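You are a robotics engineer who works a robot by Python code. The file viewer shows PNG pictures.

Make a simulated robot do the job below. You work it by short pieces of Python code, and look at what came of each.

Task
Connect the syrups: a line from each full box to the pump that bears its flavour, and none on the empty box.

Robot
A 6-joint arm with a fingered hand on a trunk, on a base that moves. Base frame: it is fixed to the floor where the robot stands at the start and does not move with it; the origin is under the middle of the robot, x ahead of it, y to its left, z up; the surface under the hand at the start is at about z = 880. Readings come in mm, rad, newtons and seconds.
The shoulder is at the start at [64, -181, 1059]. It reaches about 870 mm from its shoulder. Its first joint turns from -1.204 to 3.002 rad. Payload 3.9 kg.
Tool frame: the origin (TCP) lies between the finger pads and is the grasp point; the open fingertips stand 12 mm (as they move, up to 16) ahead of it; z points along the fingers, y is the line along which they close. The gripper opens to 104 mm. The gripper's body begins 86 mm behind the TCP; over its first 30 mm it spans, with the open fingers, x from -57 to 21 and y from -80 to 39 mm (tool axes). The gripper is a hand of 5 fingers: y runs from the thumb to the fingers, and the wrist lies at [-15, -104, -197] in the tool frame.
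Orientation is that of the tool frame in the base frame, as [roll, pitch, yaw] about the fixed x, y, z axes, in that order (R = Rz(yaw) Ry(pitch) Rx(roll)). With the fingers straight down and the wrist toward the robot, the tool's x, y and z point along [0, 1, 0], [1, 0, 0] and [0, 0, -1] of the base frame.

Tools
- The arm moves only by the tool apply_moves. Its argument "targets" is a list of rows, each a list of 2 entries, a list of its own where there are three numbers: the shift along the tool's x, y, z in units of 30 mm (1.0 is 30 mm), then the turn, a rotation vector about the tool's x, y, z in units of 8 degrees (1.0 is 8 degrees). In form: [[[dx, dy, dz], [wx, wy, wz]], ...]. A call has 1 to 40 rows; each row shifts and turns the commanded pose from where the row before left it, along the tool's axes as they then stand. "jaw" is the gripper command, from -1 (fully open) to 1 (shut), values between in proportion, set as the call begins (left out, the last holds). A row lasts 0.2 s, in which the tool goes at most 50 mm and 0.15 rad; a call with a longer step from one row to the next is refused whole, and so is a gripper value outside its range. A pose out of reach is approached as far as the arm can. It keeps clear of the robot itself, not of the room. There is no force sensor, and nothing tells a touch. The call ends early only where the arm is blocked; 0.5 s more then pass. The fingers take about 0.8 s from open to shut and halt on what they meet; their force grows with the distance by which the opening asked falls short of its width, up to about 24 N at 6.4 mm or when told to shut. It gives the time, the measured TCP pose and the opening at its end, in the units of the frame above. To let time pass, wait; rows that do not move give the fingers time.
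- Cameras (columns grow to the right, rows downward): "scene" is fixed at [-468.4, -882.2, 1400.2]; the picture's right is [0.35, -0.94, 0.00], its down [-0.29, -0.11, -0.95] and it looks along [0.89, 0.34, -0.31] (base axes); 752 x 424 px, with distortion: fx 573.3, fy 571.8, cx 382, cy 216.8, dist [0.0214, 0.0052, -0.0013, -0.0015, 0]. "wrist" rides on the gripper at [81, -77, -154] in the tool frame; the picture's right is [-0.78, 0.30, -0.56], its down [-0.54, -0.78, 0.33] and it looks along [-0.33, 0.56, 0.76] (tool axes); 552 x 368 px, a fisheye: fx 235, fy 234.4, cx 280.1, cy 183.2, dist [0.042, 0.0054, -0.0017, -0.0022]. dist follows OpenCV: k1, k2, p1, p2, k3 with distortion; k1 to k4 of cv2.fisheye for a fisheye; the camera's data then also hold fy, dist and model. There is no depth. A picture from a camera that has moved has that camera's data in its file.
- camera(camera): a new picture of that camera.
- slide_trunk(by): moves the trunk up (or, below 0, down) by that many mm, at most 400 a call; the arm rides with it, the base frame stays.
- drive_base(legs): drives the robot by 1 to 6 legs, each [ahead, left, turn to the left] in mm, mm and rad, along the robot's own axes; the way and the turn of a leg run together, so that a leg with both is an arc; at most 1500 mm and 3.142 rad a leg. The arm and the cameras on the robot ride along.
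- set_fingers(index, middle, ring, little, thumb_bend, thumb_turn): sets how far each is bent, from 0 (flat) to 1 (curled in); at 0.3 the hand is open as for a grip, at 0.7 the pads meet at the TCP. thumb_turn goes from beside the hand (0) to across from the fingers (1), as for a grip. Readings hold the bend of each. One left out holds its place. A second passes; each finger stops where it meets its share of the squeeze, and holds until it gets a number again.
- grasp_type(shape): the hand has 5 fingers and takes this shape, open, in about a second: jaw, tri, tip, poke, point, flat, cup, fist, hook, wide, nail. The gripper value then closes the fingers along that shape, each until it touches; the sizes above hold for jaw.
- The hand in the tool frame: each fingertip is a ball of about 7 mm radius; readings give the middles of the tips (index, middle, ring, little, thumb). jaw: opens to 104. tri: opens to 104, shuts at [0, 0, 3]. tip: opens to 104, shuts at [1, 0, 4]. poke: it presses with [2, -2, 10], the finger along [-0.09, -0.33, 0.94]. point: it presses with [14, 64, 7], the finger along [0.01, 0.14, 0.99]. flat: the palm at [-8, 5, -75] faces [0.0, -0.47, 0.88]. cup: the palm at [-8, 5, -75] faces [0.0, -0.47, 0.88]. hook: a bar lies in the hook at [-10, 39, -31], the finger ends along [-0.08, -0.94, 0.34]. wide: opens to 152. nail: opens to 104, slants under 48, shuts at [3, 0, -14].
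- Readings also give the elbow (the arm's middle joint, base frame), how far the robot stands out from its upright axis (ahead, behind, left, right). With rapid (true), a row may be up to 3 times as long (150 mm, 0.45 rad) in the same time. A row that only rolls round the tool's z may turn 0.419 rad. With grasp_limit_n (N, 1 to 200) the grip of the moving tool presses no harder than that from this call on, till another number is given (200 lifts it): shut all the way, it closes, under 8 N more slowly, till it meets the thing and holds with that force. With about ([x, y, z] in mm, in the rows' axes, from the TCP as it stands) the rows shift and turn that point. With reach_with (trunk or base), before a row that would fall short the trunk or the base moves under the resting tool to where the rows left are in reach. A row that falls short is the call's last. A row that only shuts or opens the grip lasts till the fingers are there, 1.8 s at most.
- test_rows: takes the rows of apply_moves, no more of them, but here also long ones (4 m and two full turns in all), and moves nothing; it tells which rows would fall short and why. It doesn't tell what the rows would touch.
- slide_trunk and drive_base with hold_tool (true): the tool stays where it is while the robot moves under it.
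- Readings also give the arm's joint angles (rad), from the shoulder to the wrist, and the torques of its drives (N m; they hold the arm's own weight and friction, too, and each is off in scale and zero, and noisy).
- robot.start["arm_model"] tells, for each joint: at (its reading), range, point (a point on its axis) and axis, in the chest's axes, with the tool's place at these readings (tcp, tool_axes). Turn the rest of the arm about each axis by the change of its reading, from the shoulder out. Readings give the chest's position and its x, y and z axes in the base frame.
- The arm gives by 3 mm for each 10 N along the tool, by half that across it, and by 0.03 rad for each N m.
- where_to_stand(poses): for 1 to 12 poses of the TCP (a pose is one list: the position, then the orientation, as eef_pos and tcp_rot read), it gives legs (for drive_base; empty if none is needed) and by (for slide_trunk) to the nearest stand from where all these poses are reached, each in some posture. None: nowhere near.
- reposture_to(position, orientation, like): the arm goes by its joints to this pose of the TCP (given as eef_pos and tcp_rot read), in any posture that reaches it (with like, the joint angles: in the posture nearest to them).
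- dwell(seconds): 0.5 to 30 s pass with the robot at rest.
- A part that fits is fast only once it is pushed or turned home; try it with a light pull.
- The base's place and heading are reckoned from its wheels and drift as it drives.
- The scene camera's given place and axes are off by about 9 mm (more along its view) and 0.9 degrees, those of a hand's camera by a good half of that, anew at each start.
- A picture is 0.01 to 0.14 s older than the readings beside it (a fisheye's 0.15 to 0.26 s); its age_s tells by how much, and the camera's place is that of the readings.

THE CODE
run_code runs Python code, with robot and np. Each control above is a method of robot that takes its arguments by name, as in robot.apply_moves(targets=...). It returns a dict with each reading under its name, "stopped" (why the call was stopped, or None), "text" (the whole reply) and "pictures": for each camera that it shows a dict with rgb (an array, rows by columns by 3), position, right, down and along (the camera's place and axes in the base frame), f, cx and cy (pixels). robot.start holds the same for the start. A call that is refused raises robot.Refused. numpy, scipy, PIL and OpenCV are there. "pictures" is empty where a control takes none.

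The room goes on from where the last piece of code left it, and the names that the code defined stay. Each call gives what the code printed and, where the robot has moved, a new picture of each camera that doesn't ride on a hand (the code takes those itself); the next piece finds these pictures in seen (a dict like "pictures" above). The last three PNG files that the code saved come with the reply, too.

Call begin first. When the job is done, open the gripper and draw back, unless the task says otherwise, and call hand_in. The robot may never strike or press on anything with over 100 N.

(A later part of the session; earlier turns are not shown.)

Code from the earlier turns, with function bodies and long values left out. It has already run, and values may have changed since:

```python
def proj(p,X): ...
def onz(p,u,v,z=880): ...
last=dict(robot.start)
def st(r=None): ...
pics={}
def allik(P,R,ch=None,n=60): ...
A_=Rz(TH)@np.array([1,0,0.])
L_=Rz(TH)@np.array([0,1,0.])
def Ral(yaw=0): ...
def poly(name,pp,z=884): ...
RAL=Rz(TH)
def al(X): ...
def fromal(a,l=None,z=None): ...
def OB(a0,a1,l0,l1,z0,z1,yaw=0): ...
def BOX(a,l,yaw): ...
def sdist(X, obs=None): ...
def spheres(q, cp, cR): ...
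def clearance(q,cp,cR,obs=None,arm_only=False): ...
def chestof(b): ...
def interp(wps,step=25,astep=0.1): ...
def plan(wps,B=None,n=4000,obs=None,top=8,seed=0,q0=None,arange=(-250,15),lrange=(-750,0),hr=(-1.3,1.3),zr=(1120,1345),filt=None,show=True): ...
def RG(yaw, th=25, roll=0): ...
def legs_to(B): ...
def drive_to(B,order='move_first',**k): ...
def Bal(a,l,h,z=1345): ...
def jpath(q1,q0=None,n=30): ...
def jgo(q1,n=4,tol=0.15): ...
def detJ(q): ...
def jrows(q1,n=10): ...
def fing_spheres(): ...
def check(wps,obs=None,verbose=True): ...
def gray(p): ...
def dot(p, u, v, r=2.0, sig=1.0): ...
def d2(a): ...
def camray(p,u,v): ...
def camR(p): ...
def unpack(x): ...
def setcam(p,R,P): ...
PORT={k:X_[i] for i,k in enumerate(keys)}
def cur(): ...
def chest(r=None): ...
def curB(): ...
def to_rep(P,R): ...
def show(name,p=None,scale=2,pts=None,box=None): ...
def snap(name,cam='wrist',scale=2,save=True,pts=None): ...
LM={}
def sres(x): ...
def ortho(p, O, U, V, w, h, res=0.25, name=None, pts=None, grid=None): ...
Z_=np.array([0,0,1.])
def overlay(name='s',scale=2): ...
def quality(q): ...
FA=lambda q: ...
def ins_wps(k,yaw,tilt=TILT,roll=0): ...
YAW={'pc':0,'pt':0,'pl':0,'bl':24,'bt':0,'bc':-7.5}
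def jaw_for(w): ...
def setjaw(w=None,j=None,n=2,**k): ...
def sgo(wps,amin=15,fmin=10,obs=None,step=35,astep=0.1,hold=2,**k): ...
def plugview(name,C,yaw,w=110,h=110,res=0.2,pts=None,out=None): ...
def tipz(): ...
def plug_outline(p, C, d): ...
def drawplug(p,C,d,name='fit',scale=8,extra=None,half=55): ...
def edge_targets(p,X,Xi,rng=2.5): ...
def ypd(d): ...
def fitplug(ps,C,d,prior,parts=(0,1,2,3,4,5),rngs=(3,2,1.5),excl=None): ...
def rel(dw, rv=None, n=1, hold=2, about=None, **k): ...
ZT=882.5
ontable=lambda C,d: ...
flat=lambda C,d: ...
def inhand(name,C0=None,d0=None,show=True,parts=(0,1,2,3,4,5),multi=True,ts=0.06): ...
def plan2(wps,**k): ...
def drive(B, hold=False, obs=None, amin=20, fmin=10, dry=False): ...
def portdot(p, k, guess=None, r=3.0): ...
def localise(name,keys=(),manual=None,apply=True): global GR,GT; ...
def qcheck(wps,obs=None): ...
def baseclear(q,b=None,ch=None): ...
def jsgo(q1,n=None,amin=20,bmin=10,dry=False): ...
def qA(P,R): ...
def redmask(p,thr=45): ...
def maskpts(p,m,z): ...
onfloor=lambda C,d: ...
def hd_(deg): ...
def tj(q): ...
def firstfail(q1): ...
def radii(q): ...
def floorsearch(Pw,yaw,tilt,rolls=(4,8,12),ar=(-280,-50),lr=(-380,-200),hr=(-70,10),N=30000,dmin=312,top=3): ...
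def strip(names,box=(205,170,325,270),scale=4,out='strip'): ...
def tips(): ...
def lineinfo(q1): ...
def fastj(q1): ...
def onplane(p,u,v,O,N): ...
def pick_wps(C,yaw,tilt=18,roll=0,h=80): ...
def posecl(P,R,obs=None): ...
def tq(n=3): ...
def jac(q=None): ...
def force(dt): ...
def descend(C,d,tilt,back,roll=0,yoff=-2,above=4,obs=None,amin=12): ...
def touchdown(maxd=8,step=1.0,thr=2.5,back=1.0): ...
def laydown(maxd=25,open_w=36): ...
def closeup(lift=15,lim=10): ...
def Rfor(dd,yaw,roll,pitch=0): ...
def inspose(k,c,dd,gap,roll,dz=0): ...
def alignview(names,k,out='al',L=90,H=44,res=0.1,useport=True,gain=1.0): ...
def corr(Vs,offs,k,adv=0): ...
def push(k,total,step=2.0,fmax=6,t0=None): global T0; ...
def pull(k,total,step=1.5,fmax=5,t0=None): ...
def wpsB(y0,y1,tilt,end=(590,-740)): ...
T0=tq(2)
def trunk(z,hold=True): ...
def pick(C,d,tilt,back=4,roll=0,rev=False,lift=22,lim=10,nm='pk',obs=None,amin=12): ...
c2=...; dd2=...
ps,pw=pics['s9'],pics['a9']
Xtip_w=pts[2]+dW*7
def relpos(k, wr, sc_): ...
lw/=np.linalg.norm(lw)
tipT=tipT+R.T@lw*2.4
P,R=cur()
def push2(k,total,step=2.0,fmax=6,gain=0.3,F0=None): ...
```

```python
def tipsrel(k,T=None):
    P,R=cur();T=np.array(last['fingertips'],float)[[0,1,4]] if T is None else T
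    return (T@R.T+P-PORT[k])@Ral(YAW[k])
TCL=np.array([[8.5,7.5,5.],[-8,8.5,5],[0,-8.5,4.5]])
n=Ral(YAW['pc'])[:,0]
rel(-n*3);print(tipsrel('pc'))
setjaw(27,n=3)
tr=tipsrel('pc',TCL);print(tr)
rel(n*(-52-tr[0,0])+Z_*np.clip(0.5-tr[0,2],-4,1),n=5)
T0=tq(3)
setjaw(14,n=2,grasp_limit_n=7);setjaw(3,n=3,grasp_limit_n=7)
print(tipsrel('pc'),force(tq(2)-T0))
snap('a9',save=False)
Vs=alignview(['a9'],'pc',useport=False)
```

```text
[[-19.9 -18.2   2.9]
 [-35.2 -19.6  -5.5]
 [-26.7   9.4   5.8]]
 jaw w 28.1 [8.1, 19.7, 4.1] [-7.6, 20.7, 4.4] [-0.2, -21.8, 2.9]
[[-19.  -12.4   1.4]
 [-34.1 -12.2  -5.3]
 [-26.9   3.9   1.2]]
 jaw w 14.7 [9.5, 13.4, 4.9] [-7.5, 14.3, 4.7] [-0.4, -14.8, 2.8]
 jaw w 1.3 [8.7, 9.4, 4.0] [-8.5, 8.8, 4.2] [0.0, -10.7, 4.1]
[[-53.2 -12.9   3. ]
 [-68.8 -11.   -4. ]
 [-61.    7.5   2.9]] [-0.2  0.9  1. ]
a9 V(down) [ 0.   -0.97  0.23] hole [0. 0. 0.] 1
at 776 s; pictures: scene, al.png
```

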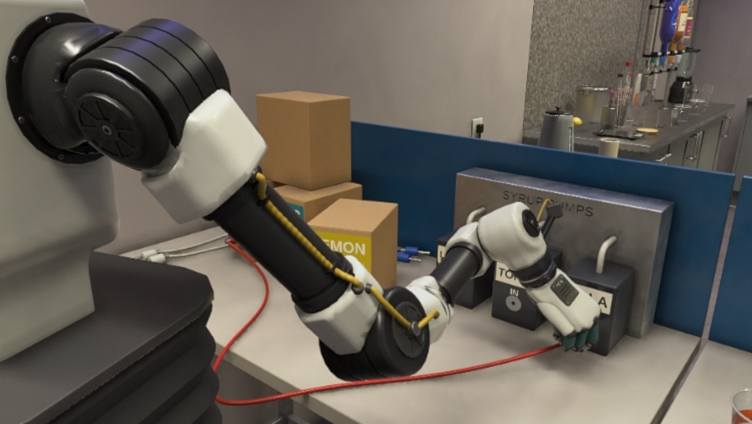

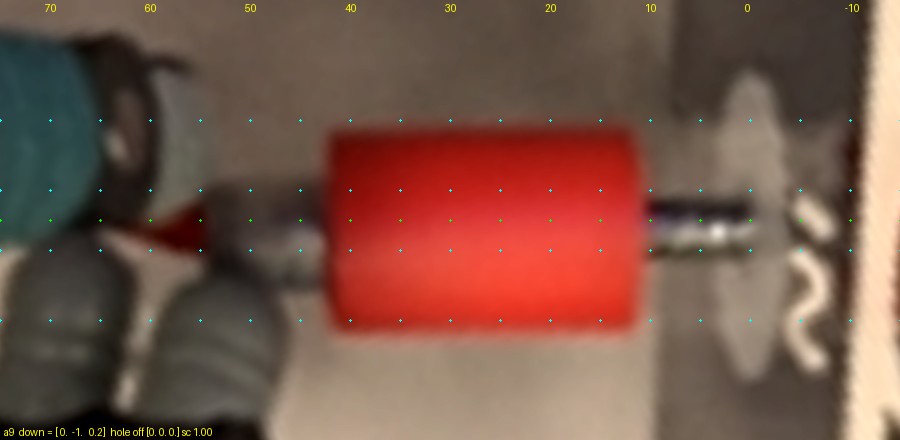

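```python
setjaw(j=1,n=2,grasp_limit_n=7)
rel(L_*3.5-Z_*1.5+A_*2,n=2)
print(tipsrel('pc'))
push2('pc',24,step=2,fmax=19,gain=0)
snap('a9',save=False)
Vs=alignview(['a9'],'pc',useport=False);print(tipsrel('pc'))
```

```text
jaw w 0.1 [8.5, 8.2, 3.9] [-8.8, 3.6, 5.4] [-0.7, -12.6, 4.5]
[[-51.3 -12.4   2.8]
 [-67.6  -6.2  -5.5]
 [-60.6   7.4   1.5]]
  push 2.0 F [-3.6 -2.   2.9] tcp-port [-61.3  -2.8   3.5] w 0.1
  push 4.0 F [-5.4 -2.3  3.2] tcp-port [-60.7  -3.7   4.3] w 0.1
  push 6.0 F [-7.1 -2.2  2.9] tcp-port [-58.8  -3.4   4.1] w 0.1
  push 8.0 F [-9.7 -2.5  2.3] tcp-port [-59.2  -4.2   3.2] w 0.1
  push 10.0 F [-11.7  -2.8   2.5] tcp-port [-57.9  -6.4   3.4] w 0.1
  push 12.0 F [-13.3  -3.4   3.1] tcp-port [-57.5  -6.8   3.3] w 0.1
  push 14.0 F [-15.7  -4.4   2.8] tcp-port [-58.8  -5.7   3. ] w 0.1
  push 16.0 F [-18.2  -4.7   2.6] tcp-port [-56.9  -6.7   3.8] w 0.1
  push 18.0 F [-20.5  -5.5   1.8] tcp-port [-55.9  -7.4   4.2] w 0.1
a9 V(down) [-0.   -0.97  0.23] hole [0. 0. 0.] 1
[[-48.5 -11.2   4.1]
 [-62.3  -7.3  -3.5]
 [-57.9   5.9   0.7]]
at 789 s; pictures: scene, al.png
```

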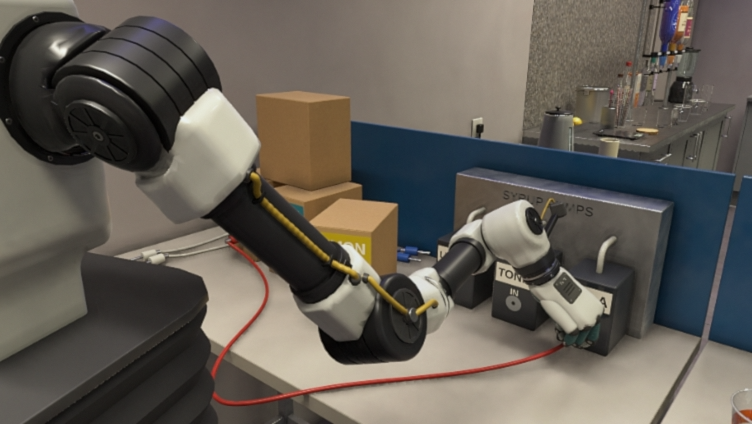

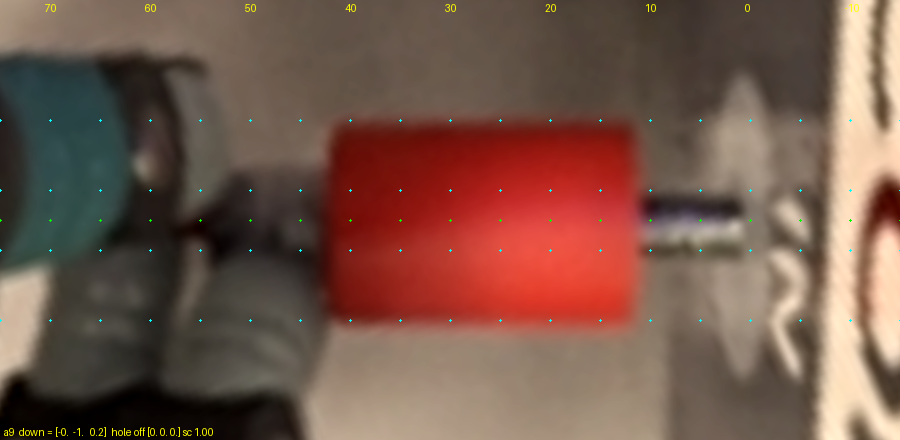

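```python
M=RAL.T@Ral(YAW['pc'])
rel(-A_*10-L_*1.5+Z_*1.0,n=3);F=M.T@force(tq(2)-T0);print(F)
def nulllat(k,it=4):
    n=Ral(YAW[k]);M=RAL.T@n
    for i in range(it):
        F=M.T@force(tq(3)-T0);print('   F',F.round(1))
        if np.abs(F[1:]).max()<1.0:break
        lat=np.clip(F[1:]*0.5,-1.2,1.2);rel(n[:,1]*lat[0]+n[:,2]*lat[1],hold=1)
    return F
F=nulllat('pc')
push2('pc',12,step=1.5,fmax=19,gain=0.35,F0=F)
snap('a9',save=False)
Vs=alignview(['a9'],'pc',useport=False);print(tipsrel('pc'))
```

```text
[-6.6 -2.9  1.7]
   F [-6.7 -2.6  2. ]
   F [-6.6 -1.3  1.9]
   F [-6.3 -1.1  0.8]
   F [-6.3 -1.   0.4]
  push 1.5 F [-8.  -0.5  0.3] tcp-port [-56.9  -7.9   4.4] w 0.1
  push 3.0 F [-9.5 -0.9 -0.3] tcp-port [-57.2  -8.3   5.4] w 0.1
  push 4.5 F [-10.7  -1.1   0.3] tcp-port [-56.7  -8.5   5.4] w 0.1
  push 6.0 F [-12.7  -0.8   0.8] tcp-port [-55.7  -9.5   5.9] w 0.1
  push 7.5 F [-9.9 -0.3  0.2] tcp-port [-50.3  -8.3   5.2] w 0.1
  push 9.0 F [-10.1  -0.4   1.4] tcp-port [-49.9  -9.9   5.5] w 0.1
  push 10.5 F [-11.7  -0.1   1.9] tcp-port [-49.8 -10.2   5.2] w 0.1
  push 12.0 F [-11.3   0.3   1.1] tcp-port [-48.6  -8.7   5.7] w 0.1
a9 V(down) [ 0.   -0.98  0.21] hole [0. 0. 0.] 1
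[[-40.3  -8.1   5.8]
 [-54.4  -8.6  -0.7]
 [-51.2   2.5   1.6]]
at 806 s; pictures: scene, al.png
```

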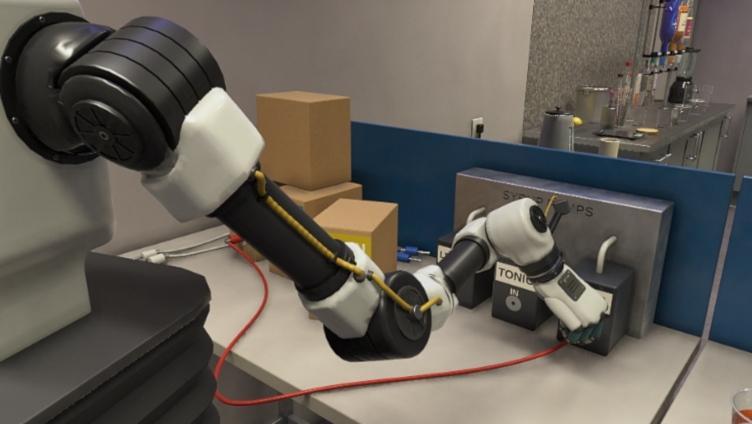

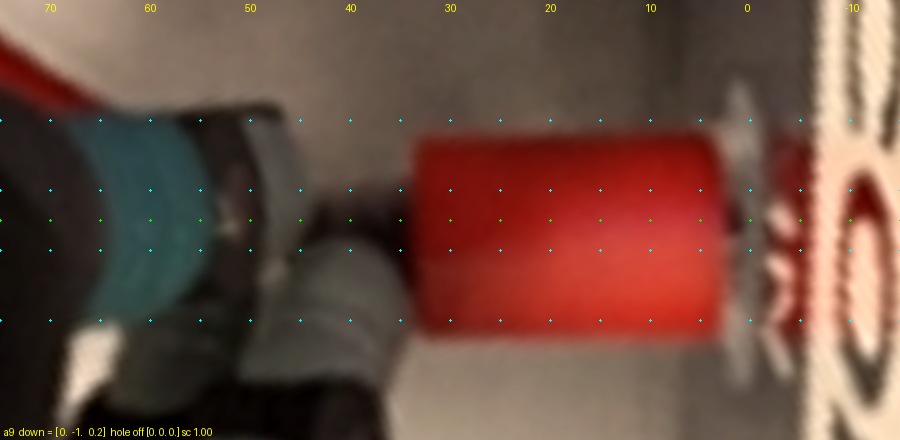

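```python
push2('pc',10.5,step=1.5,fmax=18,gain=0.35)
snap('a9',save=False)
Vs=alignview(['a9'],'pc',useport=False);print(tipsrel('pc'))
```

```text
push 1.5 F [-9.5 -0.9 -0.2] tcp-port [-45.6  -8.2   6. ] w 0.1
  push 3.0 F [-11.9  -0.3   0. ] tcp-port [-45.5  -8.6   6. ] w 0.1
  push 4.5 F [-14.2   0.    0.1] tcp-port [-44.9  -9.4   7. ] w 0.1
  push 6.0 F [-15.5  -0.5   0.1] tcp-port [-44.8  -9.6   7. ] w 0.1
  push 7.5 F [-17.8  -0.3   0.5] tcp-port [-45.6  -8.7   5.6] w 0.1
  push 9.0 F [-19.5  -0.3   1.2] tcp-port [-45.5  -8.9   5.5] w 0.1
a9 V(down) [ 0.   -0.98  0.2 ] hole [0. 0. 0.] 1
[[-37.8  -8.1   6.6]
 [-52.6  -7.5  -0.1]
 [-48.6   2.6   1.5]]
at 813 s; pictures: scene, al.png
```

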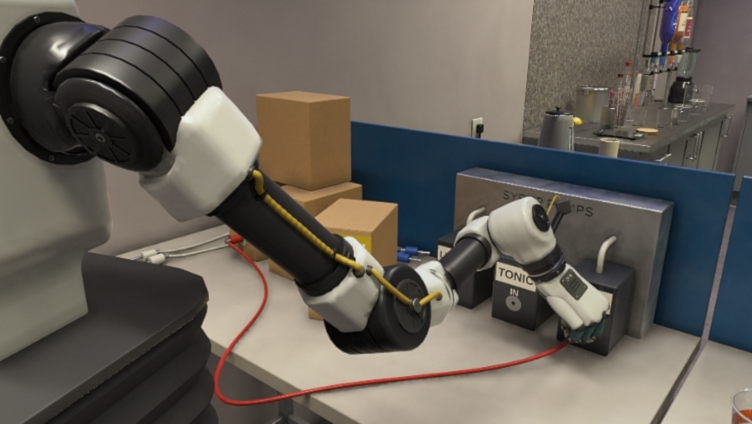

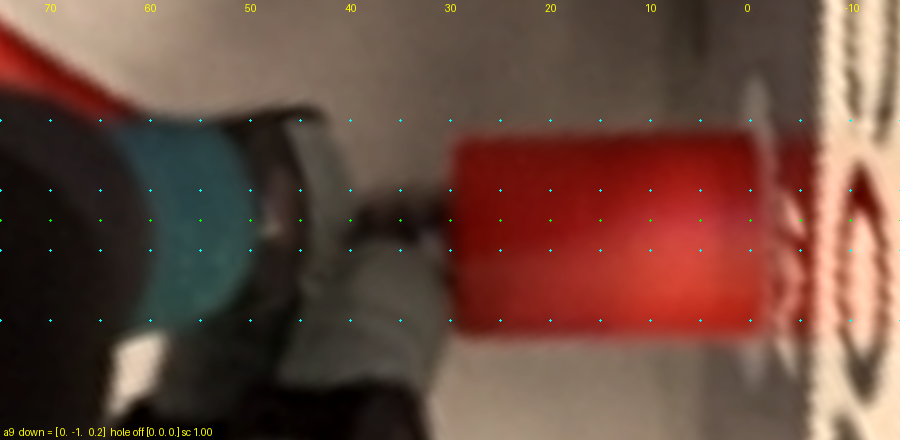

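```python
rel(-A_*18,n=4);print(M.T@force(tq(2)-T0))
setjaw(20,n=2);setjaw(70,n=4)
P,R=cur()
sgo([(P-A_*10+Z_*50,R),(fromal(600,-660,1040),RG(30,18,5))],fmin=5,step=15)
snap('a10');snap('s10','scene')
```

```text
[-0.5  0.2  2.7]
 jaw w 17.6 [8.1, 16.8, 3.7] [-9.1, 16.5, 3.9] [0.5, -17.6, 3.0]
 jaw w 72.9 [8.1, 43.3, 3.3] [-9.3, 43.1, 4.8] [-0.3, -43.5, 2.7]
 chk ok True s 0.25 m 0.31 arm {'pumps': 52} fing {'table': 26, 'pumps': 31} [ 0.17  0.68  1.9   0.16 -1.69  1.56]
 at [ 599.8 -660.5 1038. ] err [-0.2 -0.5 -2. ] rot err deg [0.1 0.2 0.1] w 72.9
at 821 s; pictures: scene, a10.png, s10.png
```

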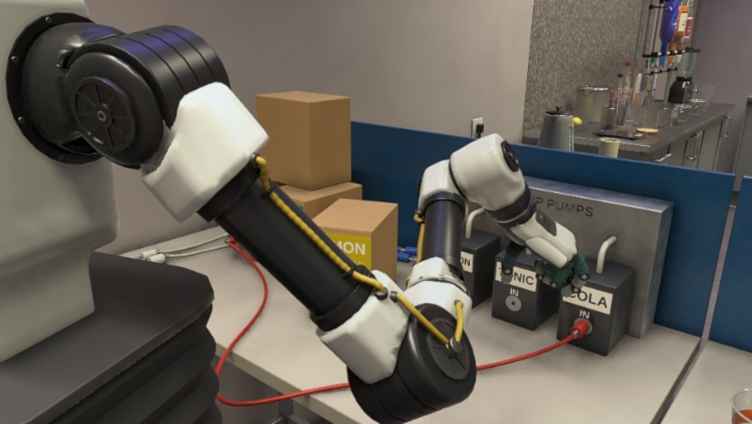

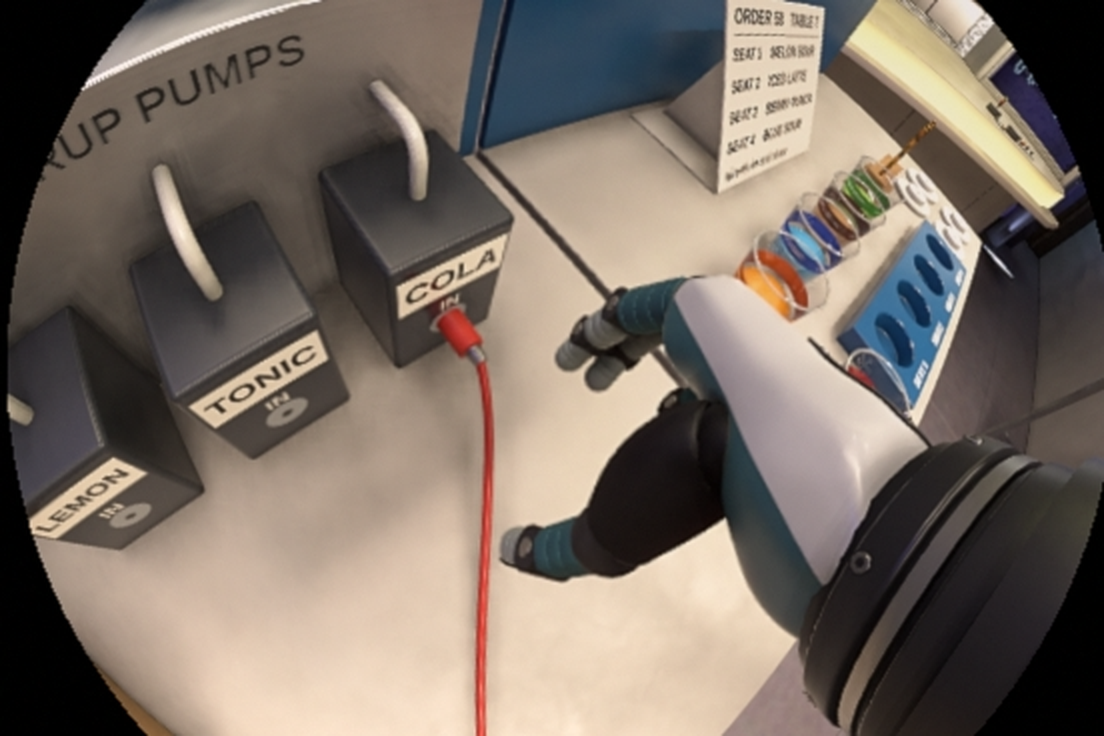

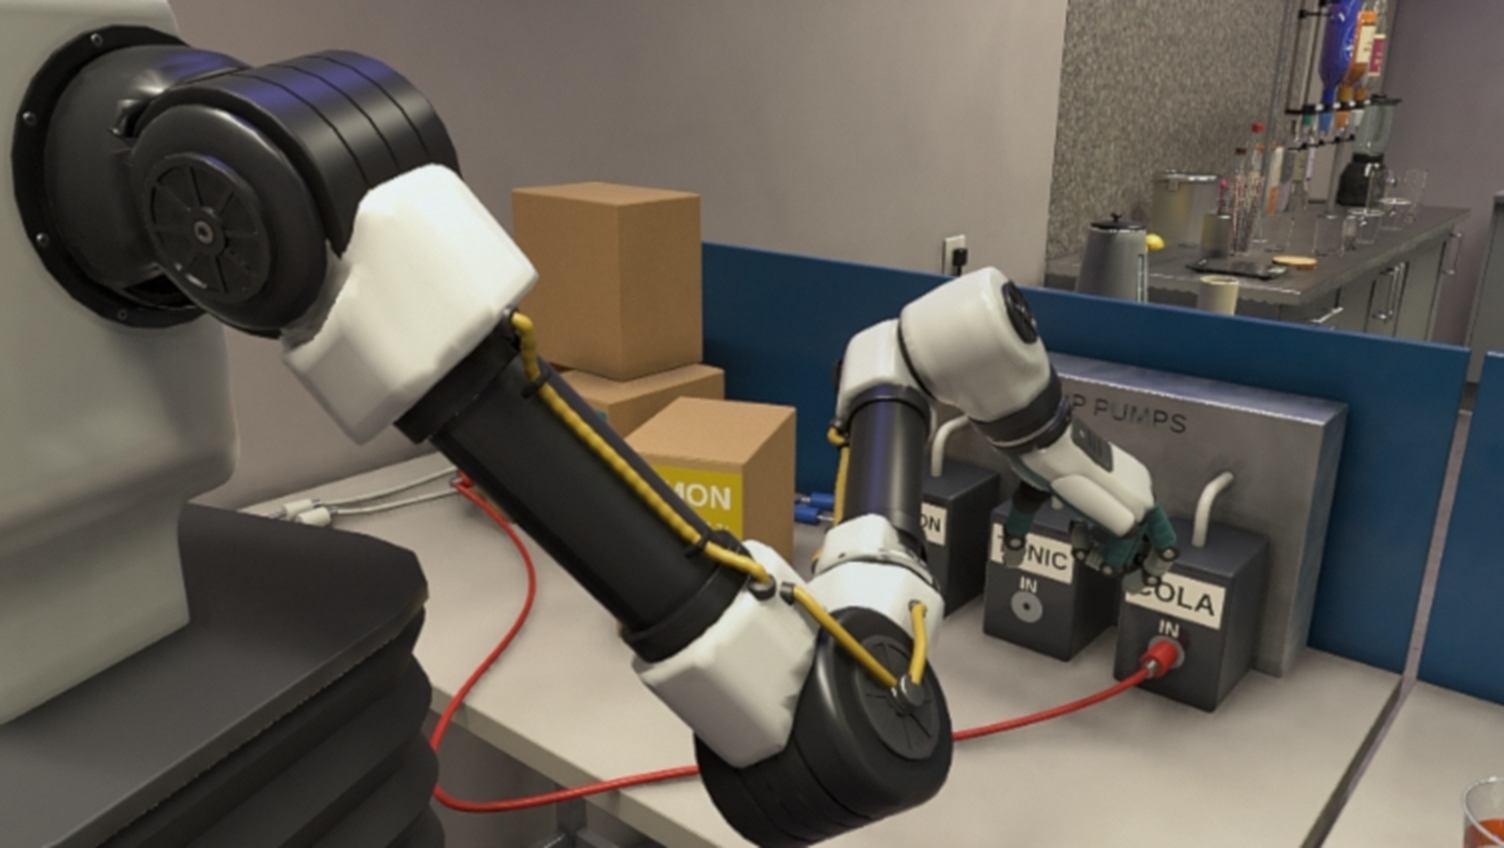

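```python
def wW(yaw0,tilt,roll,C=(445,192)):
    return pick_wps(C,yaw0,tilt,h=60)+[(fromal(440,150,990),RG(yaw0-10,tilt,0)),(fromal(440,40,1000),RG(100,tilt,5)),(fromal(440,-70,980),RG(30,tilt,roll))]+ins_wps('bt',0,tilt,roll)[1:]
for tilt,roll in ((20,20),(20,40)):
    print(tilt,roll);plan2(wW(185,tilt,roll),arange=(-290,15),lrange=(-500,-10),top=2,n=4000)
print('pick only');plan2(pick_wps((445,192),185,20),arange=(-290,15),lrange=(-500,-10),top=2,n=3000)
print('ins only');plan2(ins_wps('bt',0,20,20),arange=(-290,15),lrange=(-500,-10),top=2,n=3000);
```

```text
20 20
a,l [-36.8 -10. ] h 0.21 z 1345 | sc 0.44 s 0.27 m 0.10 cl 18 [ 0.66 -0.05  1.25  0.7  -1.79 -0.77] [ 0.3   0.2   1.57 -0.22 -1.77  2.18]
a,l [-84.1 -10. ] h 0.27 z 1339 | sc 0.41 s 0.17 m 0.10 cl 18 [ 0.78  0.07  1.05  0.78 -1.73 -0.82] [ 0.38  0.31  1.43 -0.12 -1.73  2.21]
20 40
a,l [-60.2 -62. ] h 0.33 z 1345 | sc 0.46 s 0.19 m 0.22 cl 18 [ 0.75  0.02  1.08  0.74 -1.68 -0.75] [ 0.18  0.47  1.69  0.32 -1.64  2.48]
a,l [-77.  -83.4] h 0.42 z 1338 | sc 0.45 s 0.16 m 0.27 cl 18 [ 0.78  0.11  1.04  0.8  -1.64 -0.73] [ 0.15  0.58  1.7   0.41 -1.62  2.59]
pick only
a,l [  15.  -177.1] h 0.92 z 1345 | sc 0.65 s 0.36 m 0.59 cl 18 [ 0.29  0.57  1.7   1.07 -1.41 -0.15] [ 0.27  0.52  1.61  1.04 -1.36 -0.24]
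a,l [   9.7 -190.9] h 0.96 z 1345 | sc 0.64 s 0.35 m 0.62 cl 18 [ 0.29  0.6   1.66  1.09 -1.38 -0.15] [ 0.28  0.55  1.58  1.06 -1.33 -0.24]
ins only
a,l [-235.7  -10. ] h 0.57 z 1345 | sc 0.95 s 0.17 m 0.28 cl 59 [-0.05  1.    1.71  0.59 -1.71  2.72] [ 0.59  0.69  0.78  0.15 -1.39  2.22]
a,l [-149.9  -61.1] h 0.05 z 1345 | sc 0.79 s 0.15 m 0.23 cl 59 [ 0.53 -0.12  1.41 -0.52 -1.78  2.02] [ 0.93 -0.01  0.52 -0.41 -1.33  2.2 ]
at 821 s; pictures: none, as the robot has not moved
```

```python
ok=sgo([(fromal(590,-620,1130),RG(60,15,0)),(fromal(590,-560,1170),RG(90,12,-5))])
B=curB()
ok=ok and drive(Bal(-140,-365,B[2]))
ok=ok and drive(Bal(-140,-70,0.37))
st();snap('w_a')
```

```text
chk ok True s 0.12 m 0.31 arm {} fing {} [ 0.31  0.91  2.16  0.73 -1.55  0.83]
 at [ 589.7 -558.6 1171.2] err [-0.3  1.4  1.2] rot err deg [-0.  -0.  -0.2] w 72.9
 drive chk s 0.14 m 0.35 {} {} tcp end [ 434.1 -558.  1175.8] [ 0.32  0.9   2.16  0.73 -1.56  0.83]
 base [-143.4 -366.1] 0.013 tcp [ 435.2 -560.7 1172. ] stop None w 72.9
 drive chk s 0.14 m 0.35 {} {} tcp end [ 465.1  -48.6 1174.8] [ 0.31  0.91  2.16  0.73 -1.56  0.84]
 base [-135.8  -59.9] 0.372 tcp [ 471.4  -41.3 1171.9] stop None w 72.9
t 830.4 pos [432.7, -224.8, 1171.9] rot [3.053, -0.206, 1.572] w 72.9 stop None 
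  q [0.316, 0.904, 0.0, 2.164, 0.728, -1.564, 0.833] tau [8.57, 7.54, -0.02, 4.48, -0.95, 0.48, 0.08] elbow [96.7, -410.6, 1164.0]
at 830 s; pictures: scene, w_a.png
```

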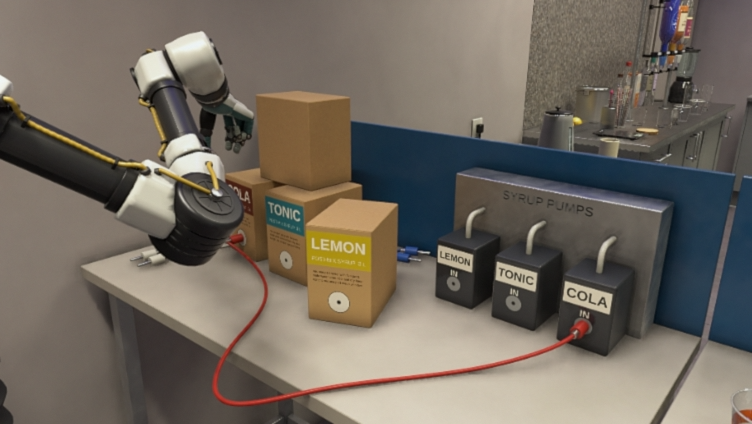

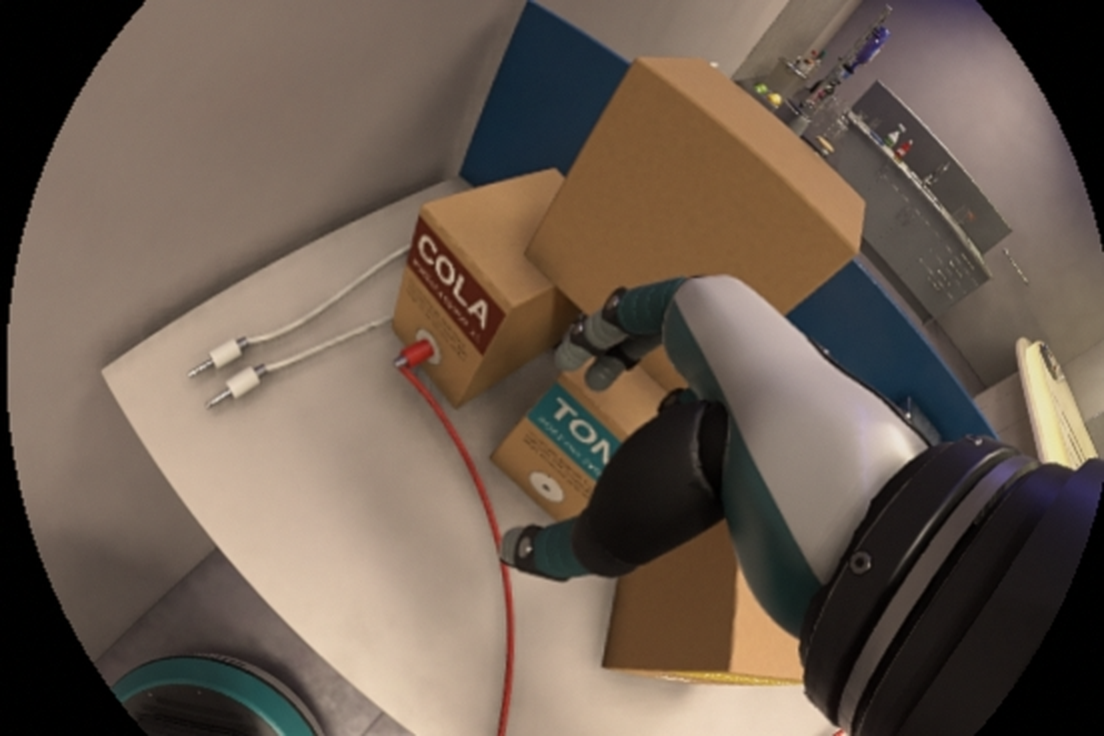

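```python
sgo([(fromal(430,20,1130),RG(115,12,0))])
drive(Bal(-75,-68,0.37))
snap('w_a');p=pics['w_a']
for k in ('Ctfl','Ctfr','Ttfl','Tbfl','Lbfl','Ltfl'): print(k,(proj(p,LM[k])[0]*2+0.5).round())
u,X,sc=portdot(p,'bt');print(u*2+0.5,al(X-PORT['bt']),sc)
```

```text
chk ok True s 0.14 m 0.18 arm {} fing {} [ 0.43  0.44  2.13  0.45 -1.83  0.57]
 at [ 430.1   19.5 1129.8] err [ 0.1 -0.5 -0.2] rot err deg [-0.   0.1  0.2] w 72.9
 drive chk s 0.23 m 0.18 {} {} tcp end [ 488.3   14.1 1133.2] [ 0.42  0.45  2.13  0.46 -1.82  0.57]
 base [-79.2 -68.2] 0.363 tcp [ 490.7    9.5 1129.4] stop None w 72.9
Ctfl [520. 220.]
Ctfr [617. 349.]
Ttfl [674. 439.]
Tbfl [561. 495.]
Lbfl [655. 721.]
Ltfl [801. 766.]
[620.3 549.1] [ -0.  -14.1 -21.6] 0.048814721405506134
at 833 s; pictures: scene, w_a.png
```

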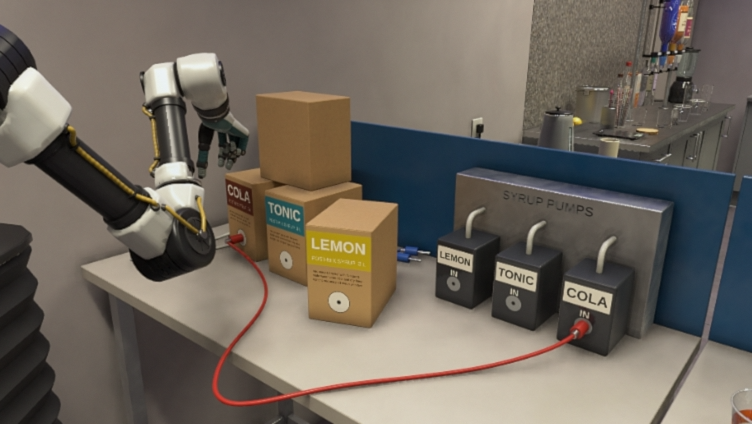

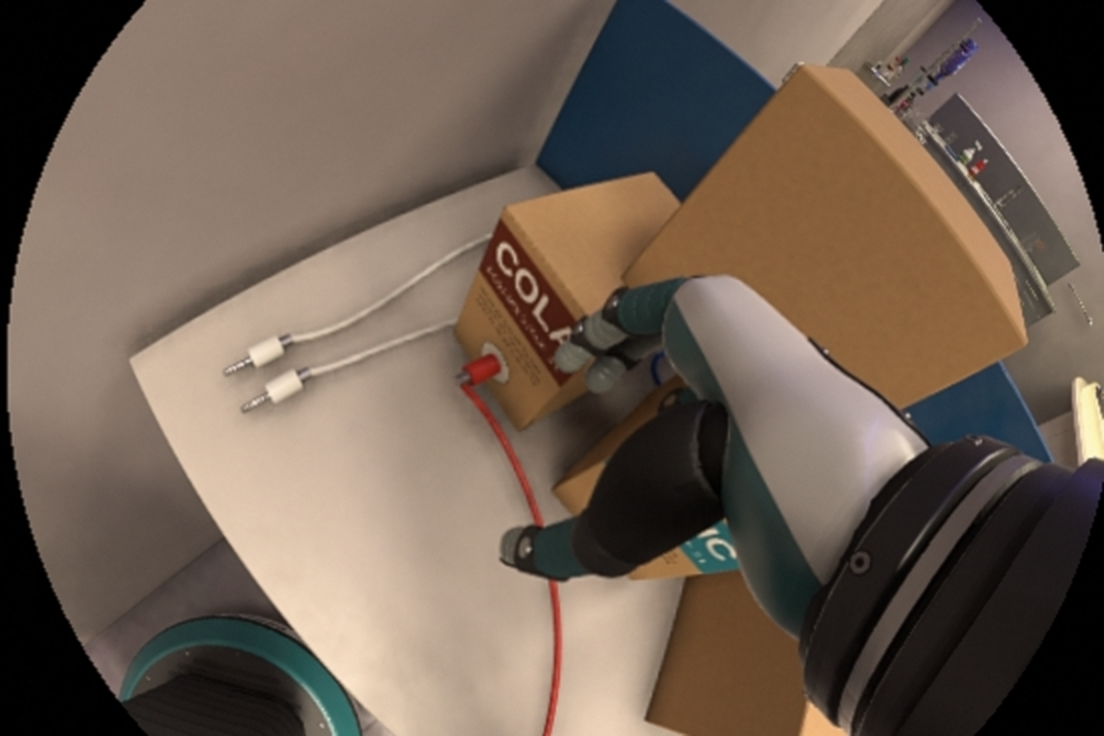

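```python
setjaw(30)
ok=sgo([(fromal(460,-30,1040),RG(70,18,10)),(fromal(470,-70,975),RG(25,18,20))])
snap('w_a');p=pics['w_a']
for k in ('Ctfl','Ctfr','Ttfl','Ttfr','Tbfl','Tbfr','Lbfl','Ltfl'): print(k,(proj(p,LM[k])[0]*2+0.5).round())
u,X,sc=portdot(p,'bt');print(u*2+0.5,al(X-PORT['bt']),sc)
```

```text
jaw w 29.8 [9.9, 22.6, 3.8] [-8.4, 21.8, 3.9] [-0.2, -23.2, 3.4]
 chk ok True s 0.22 m 0.07 arm {} fing {} [ 0.14  0.23  1.97 -0.15 -1.94  1.9 ]
 at [471.  -69.5 973.6] err [ 1.   0.5 -1.4] rot err deg [-0.  -0.2 -0.3] w 29.8
Ctfl [-102.  482.]
Ctfr [ 45. 294.]
Ttfl [234. 163.]
Ttfr [576. -12.]
Tbfl [373. 340.]
Tbfr [523. 227.]
Lbfl [714. 242.]
Ltfl [893.  80.]
[437.3 265.2] [ 0.   6.2 -3.8] 0.8988068103790283
at 840 s; pictures: scene, w_a.png
```

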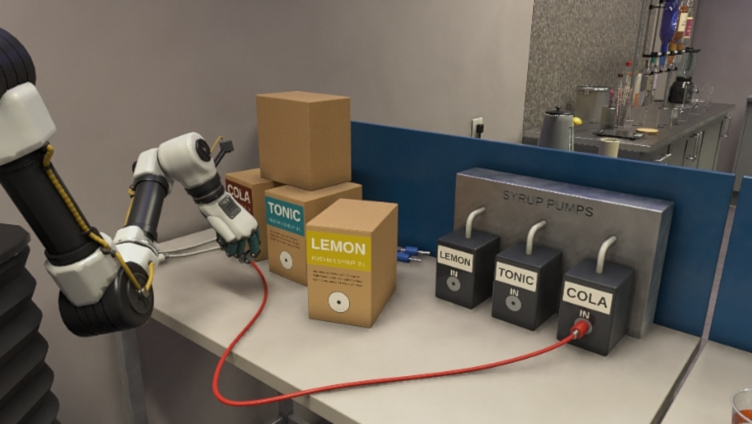

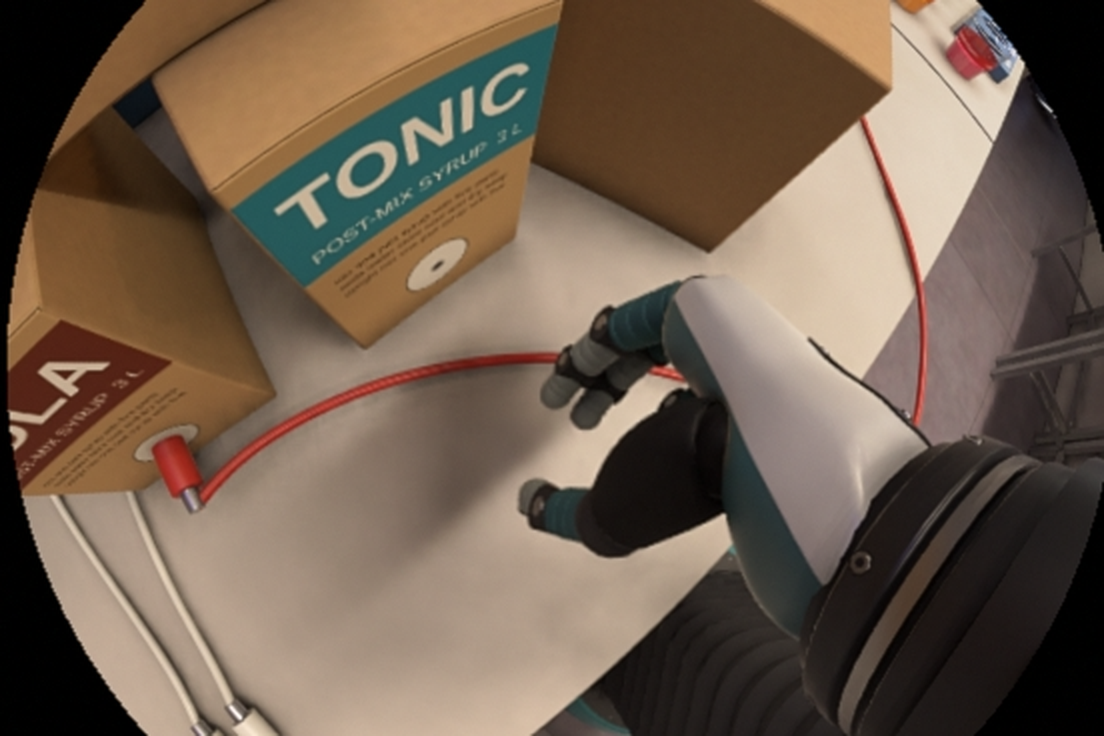

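```python
localise('w_a',['bt'],manual={'Ctfr':(40,307),'Ttfl':(215,190),'Tbfl':(365,348),'Tbfr':(516,236),'Lbfl':(710,251),'Ltfl':(890,89)})
p=pics['w_a']
X1,X2=[al(onz(p,*d2(c_),ZT+1)) for c_ in ((365,348),(516,236))];dv=X1-X2;print(X1,X2,'yaw %.1f'%(np.degrees(np.arctan2(dv[1],dv[0]))-90))
ok=sgo([(fromal(450,0,1020),RG(80,15,5)),(fromal(445,130,1000),RG(140,15,0)),(fromal(447,188,945),RG(178,15,0))])
snap('c1');p=pics['c1']
```

```text
bt sc 0.90 off [ 0.   6.2 -3.8]
 localise base shift [  0.8 -13.1   2. ] yaw 0.55 tcp shift [ 0.8 -7.9  2. ] res px [[-0.1, 0.3], [-1.8, 1.8], [1.2, -3.1], [0.5, -0.1], [0.1, -0.3], [-0.5, -0.1], [-0.7, 1.2]]
[586.7 -33.8 883.5] [ 585.5 -157.4  883.5] yaw -0.5
 chk ok True s 0.32 m 0.08 arm {} fing {} [ 0.68  0.04  1.19  0.66 -1.56 -0.67]
 at [445.9 188.7 946.9] err [-1.1  0.7  1.9] rot err deg [0.3 0.2 0.1] w 29.8
at 846 s; pictures: scene, c1.png
```

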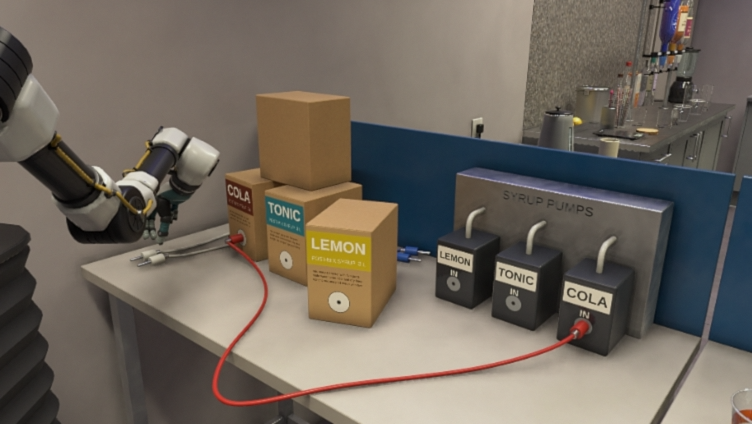

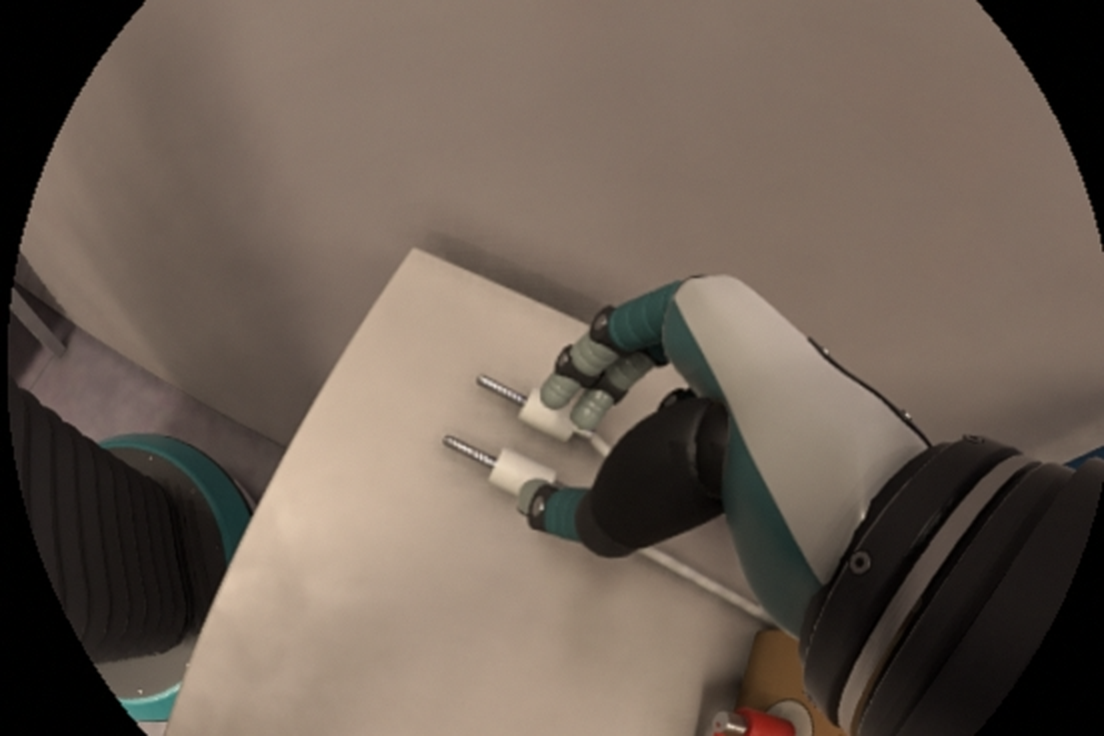

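```python
C=onz(p,*d2((522,476)),892.5);tp=onz(p,*d2((446,440)),892.5);d=(tp-C)/np.linalg.norm(tp-C)
C,d,e=fitplug(['c1'],C,d,ontable);print(al(C),ypd(d),e);drawplug(p,C,d)
Cw1=onz(p,*d2((550,415)),892.5);print(al(Cw1))
print(*posecl(np.r_[C[:2],896],RG(ypd(d)[0],17,0)))
setjaw(28)
```

```text
[443.1 186.2 892.3] (177.6, -0.1) 0.32
[446.7 226.2 892.5]
s 0.25 m 0.45 {'table': 32} {'table': -2, 'apron': 31} [ 0.69  0.05  1.    0.7  -1.44 -0.76]
 jaw w 28.1 [8.7, 21.2, 4.3] [-9.3, 21.0, 4.7] [0.2, -22.2, 2.8]
at 847 s; pictures: scene, fit.png
```

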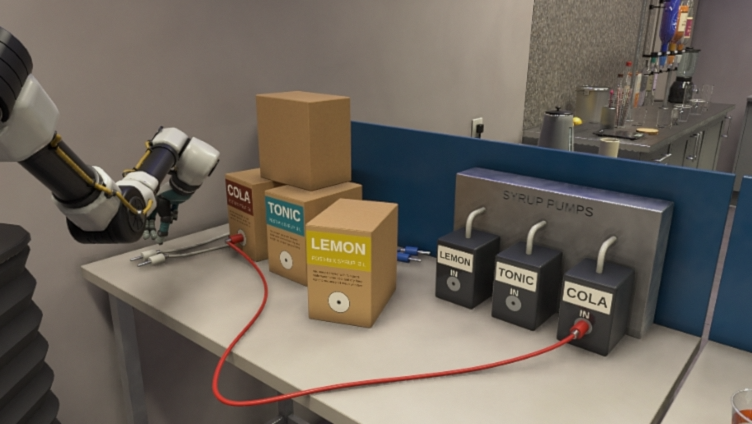

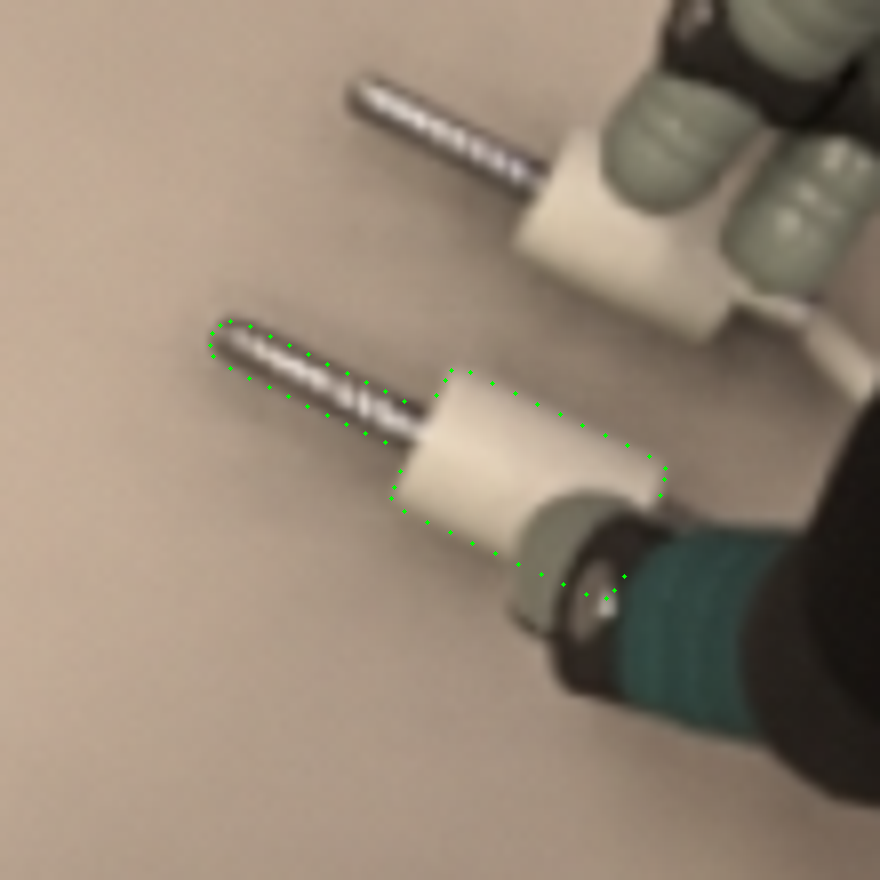

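```python
def pick(C,d,tilt,back=4,roll=0,rev=False,lift=22,lim=10,nm='pk',obs=None,amin=12,yoff=-2):
    dv=-d if rev else d
    if not descend(C,dv,tilt,back,roll=roll,yoff=yoff,obs=obs,amin=amin): return None
    snap(nm+'0',save=False);C1,d1,e=fitplug([nm+'0'],C,d,ontable);P,R=cur();n_=Ral(ypd(dv)[0])
    want=C1-n_[:,0]*back+n_[:,1]*yoff;er=want-P;er[2]=0;print(' plug moved/err',al(C1-C),al(er),e)
    if 0.8<np.linalg.norm(er)<8: rel(er)
    touchdown(maxd=9,thr=2.3,back=0.0)
    closeup(lift,lim);snap(nm,save=False);tips();return True
if pick(C,d,17,3.5,yoff=-0.5):
    c,dd=inhand('pk',np.array([3,-2,3.]),np.array([np.cos(np.radians(17)),-0.04,np.sin(np.radians(17))]))
```

```text
chk ok True s 0.26 m 0.44 arm {'table': 38, 'cola': 41} fing {'table': 1, 'apron': 35} [ 0.69  0.05  1.02  0.69 -1.45 -0.75]
 at [447.5 185.4 902.3] err [ 0.9 -1.2  1.6] rot err deg [ 0.  -0.4  0.4] w 27.8
 plug moved/err [-0.8  3.1  0.1] [-1.7  4.3  0. ] 0.22
  down 1.0 F [-0.8  0.3  0.3] z 902.9
  down 2.0 F [-1.5  0.4  1.3] z 902.9
  down 3.0 F [-1.4  0.3  2.7] z 902.4
 jaw w 20.6 [8.9, 16.5, 2.3] [-9.1, 16.2, 2.9] [1.0, -13.6, 1.9]
 jaw w 21.4 [8.9, 17.1, 2.6] [-9.1, 16.2, 2.9] [-0.1, -14.9, 1.1]
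 w 20.6 [8.4, 17.8, 4.0] [-9.1, 16.2, 2.9] [-0.1, -14.9, 1.1]
 in hand C [1.  0.5 5. ] tilt 19.5 side 4.3 tip [43.3  3.9 20. ] e 0.16 | world tip [397.4 195.3 911.7] (173.7, -2.7)
at 859 s; pictures: scene, fit.png
```

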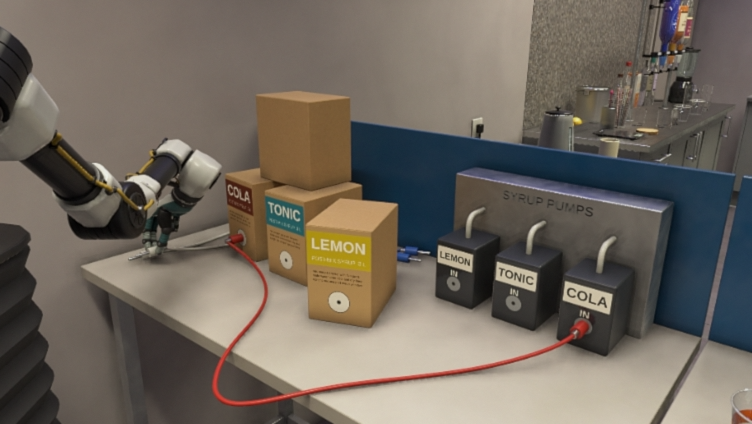

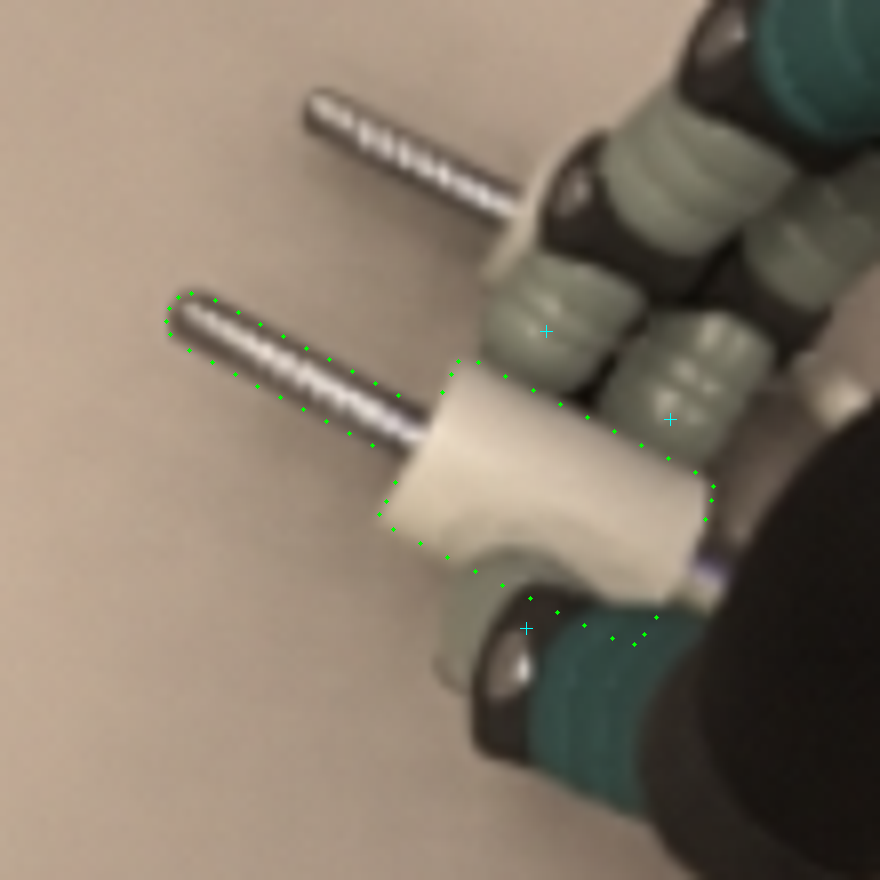

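```python
ok=sgo([(fromal(435,175,990),RG(172,17,0)),(fromal(425,100,1010),RG(135,17,0)),(fromal(430,20,1010),RG(85,17,10))],fmin=5,step=18,astep=0.08)
snap('c2');tips()
```

```text
chk ok True s 0.27 m 0.26 arm {'table': 55, 'cola': 46} fing {'table': 20} [ 0.2   0.02  2.07 -0.15 -1.75  0.85]
 at [ 430.1   21.  1010.7] err [0.1 1.  0.7] rot err deg [-0.1  0.  -0.2] w 0.0
 w 0.0 [7.7, 3.0, 4.4] [-8.8, 3.3, 2.3] [-0.3, -4.2, 2.4]
at 865 s; pictures: scene, c2.png
```

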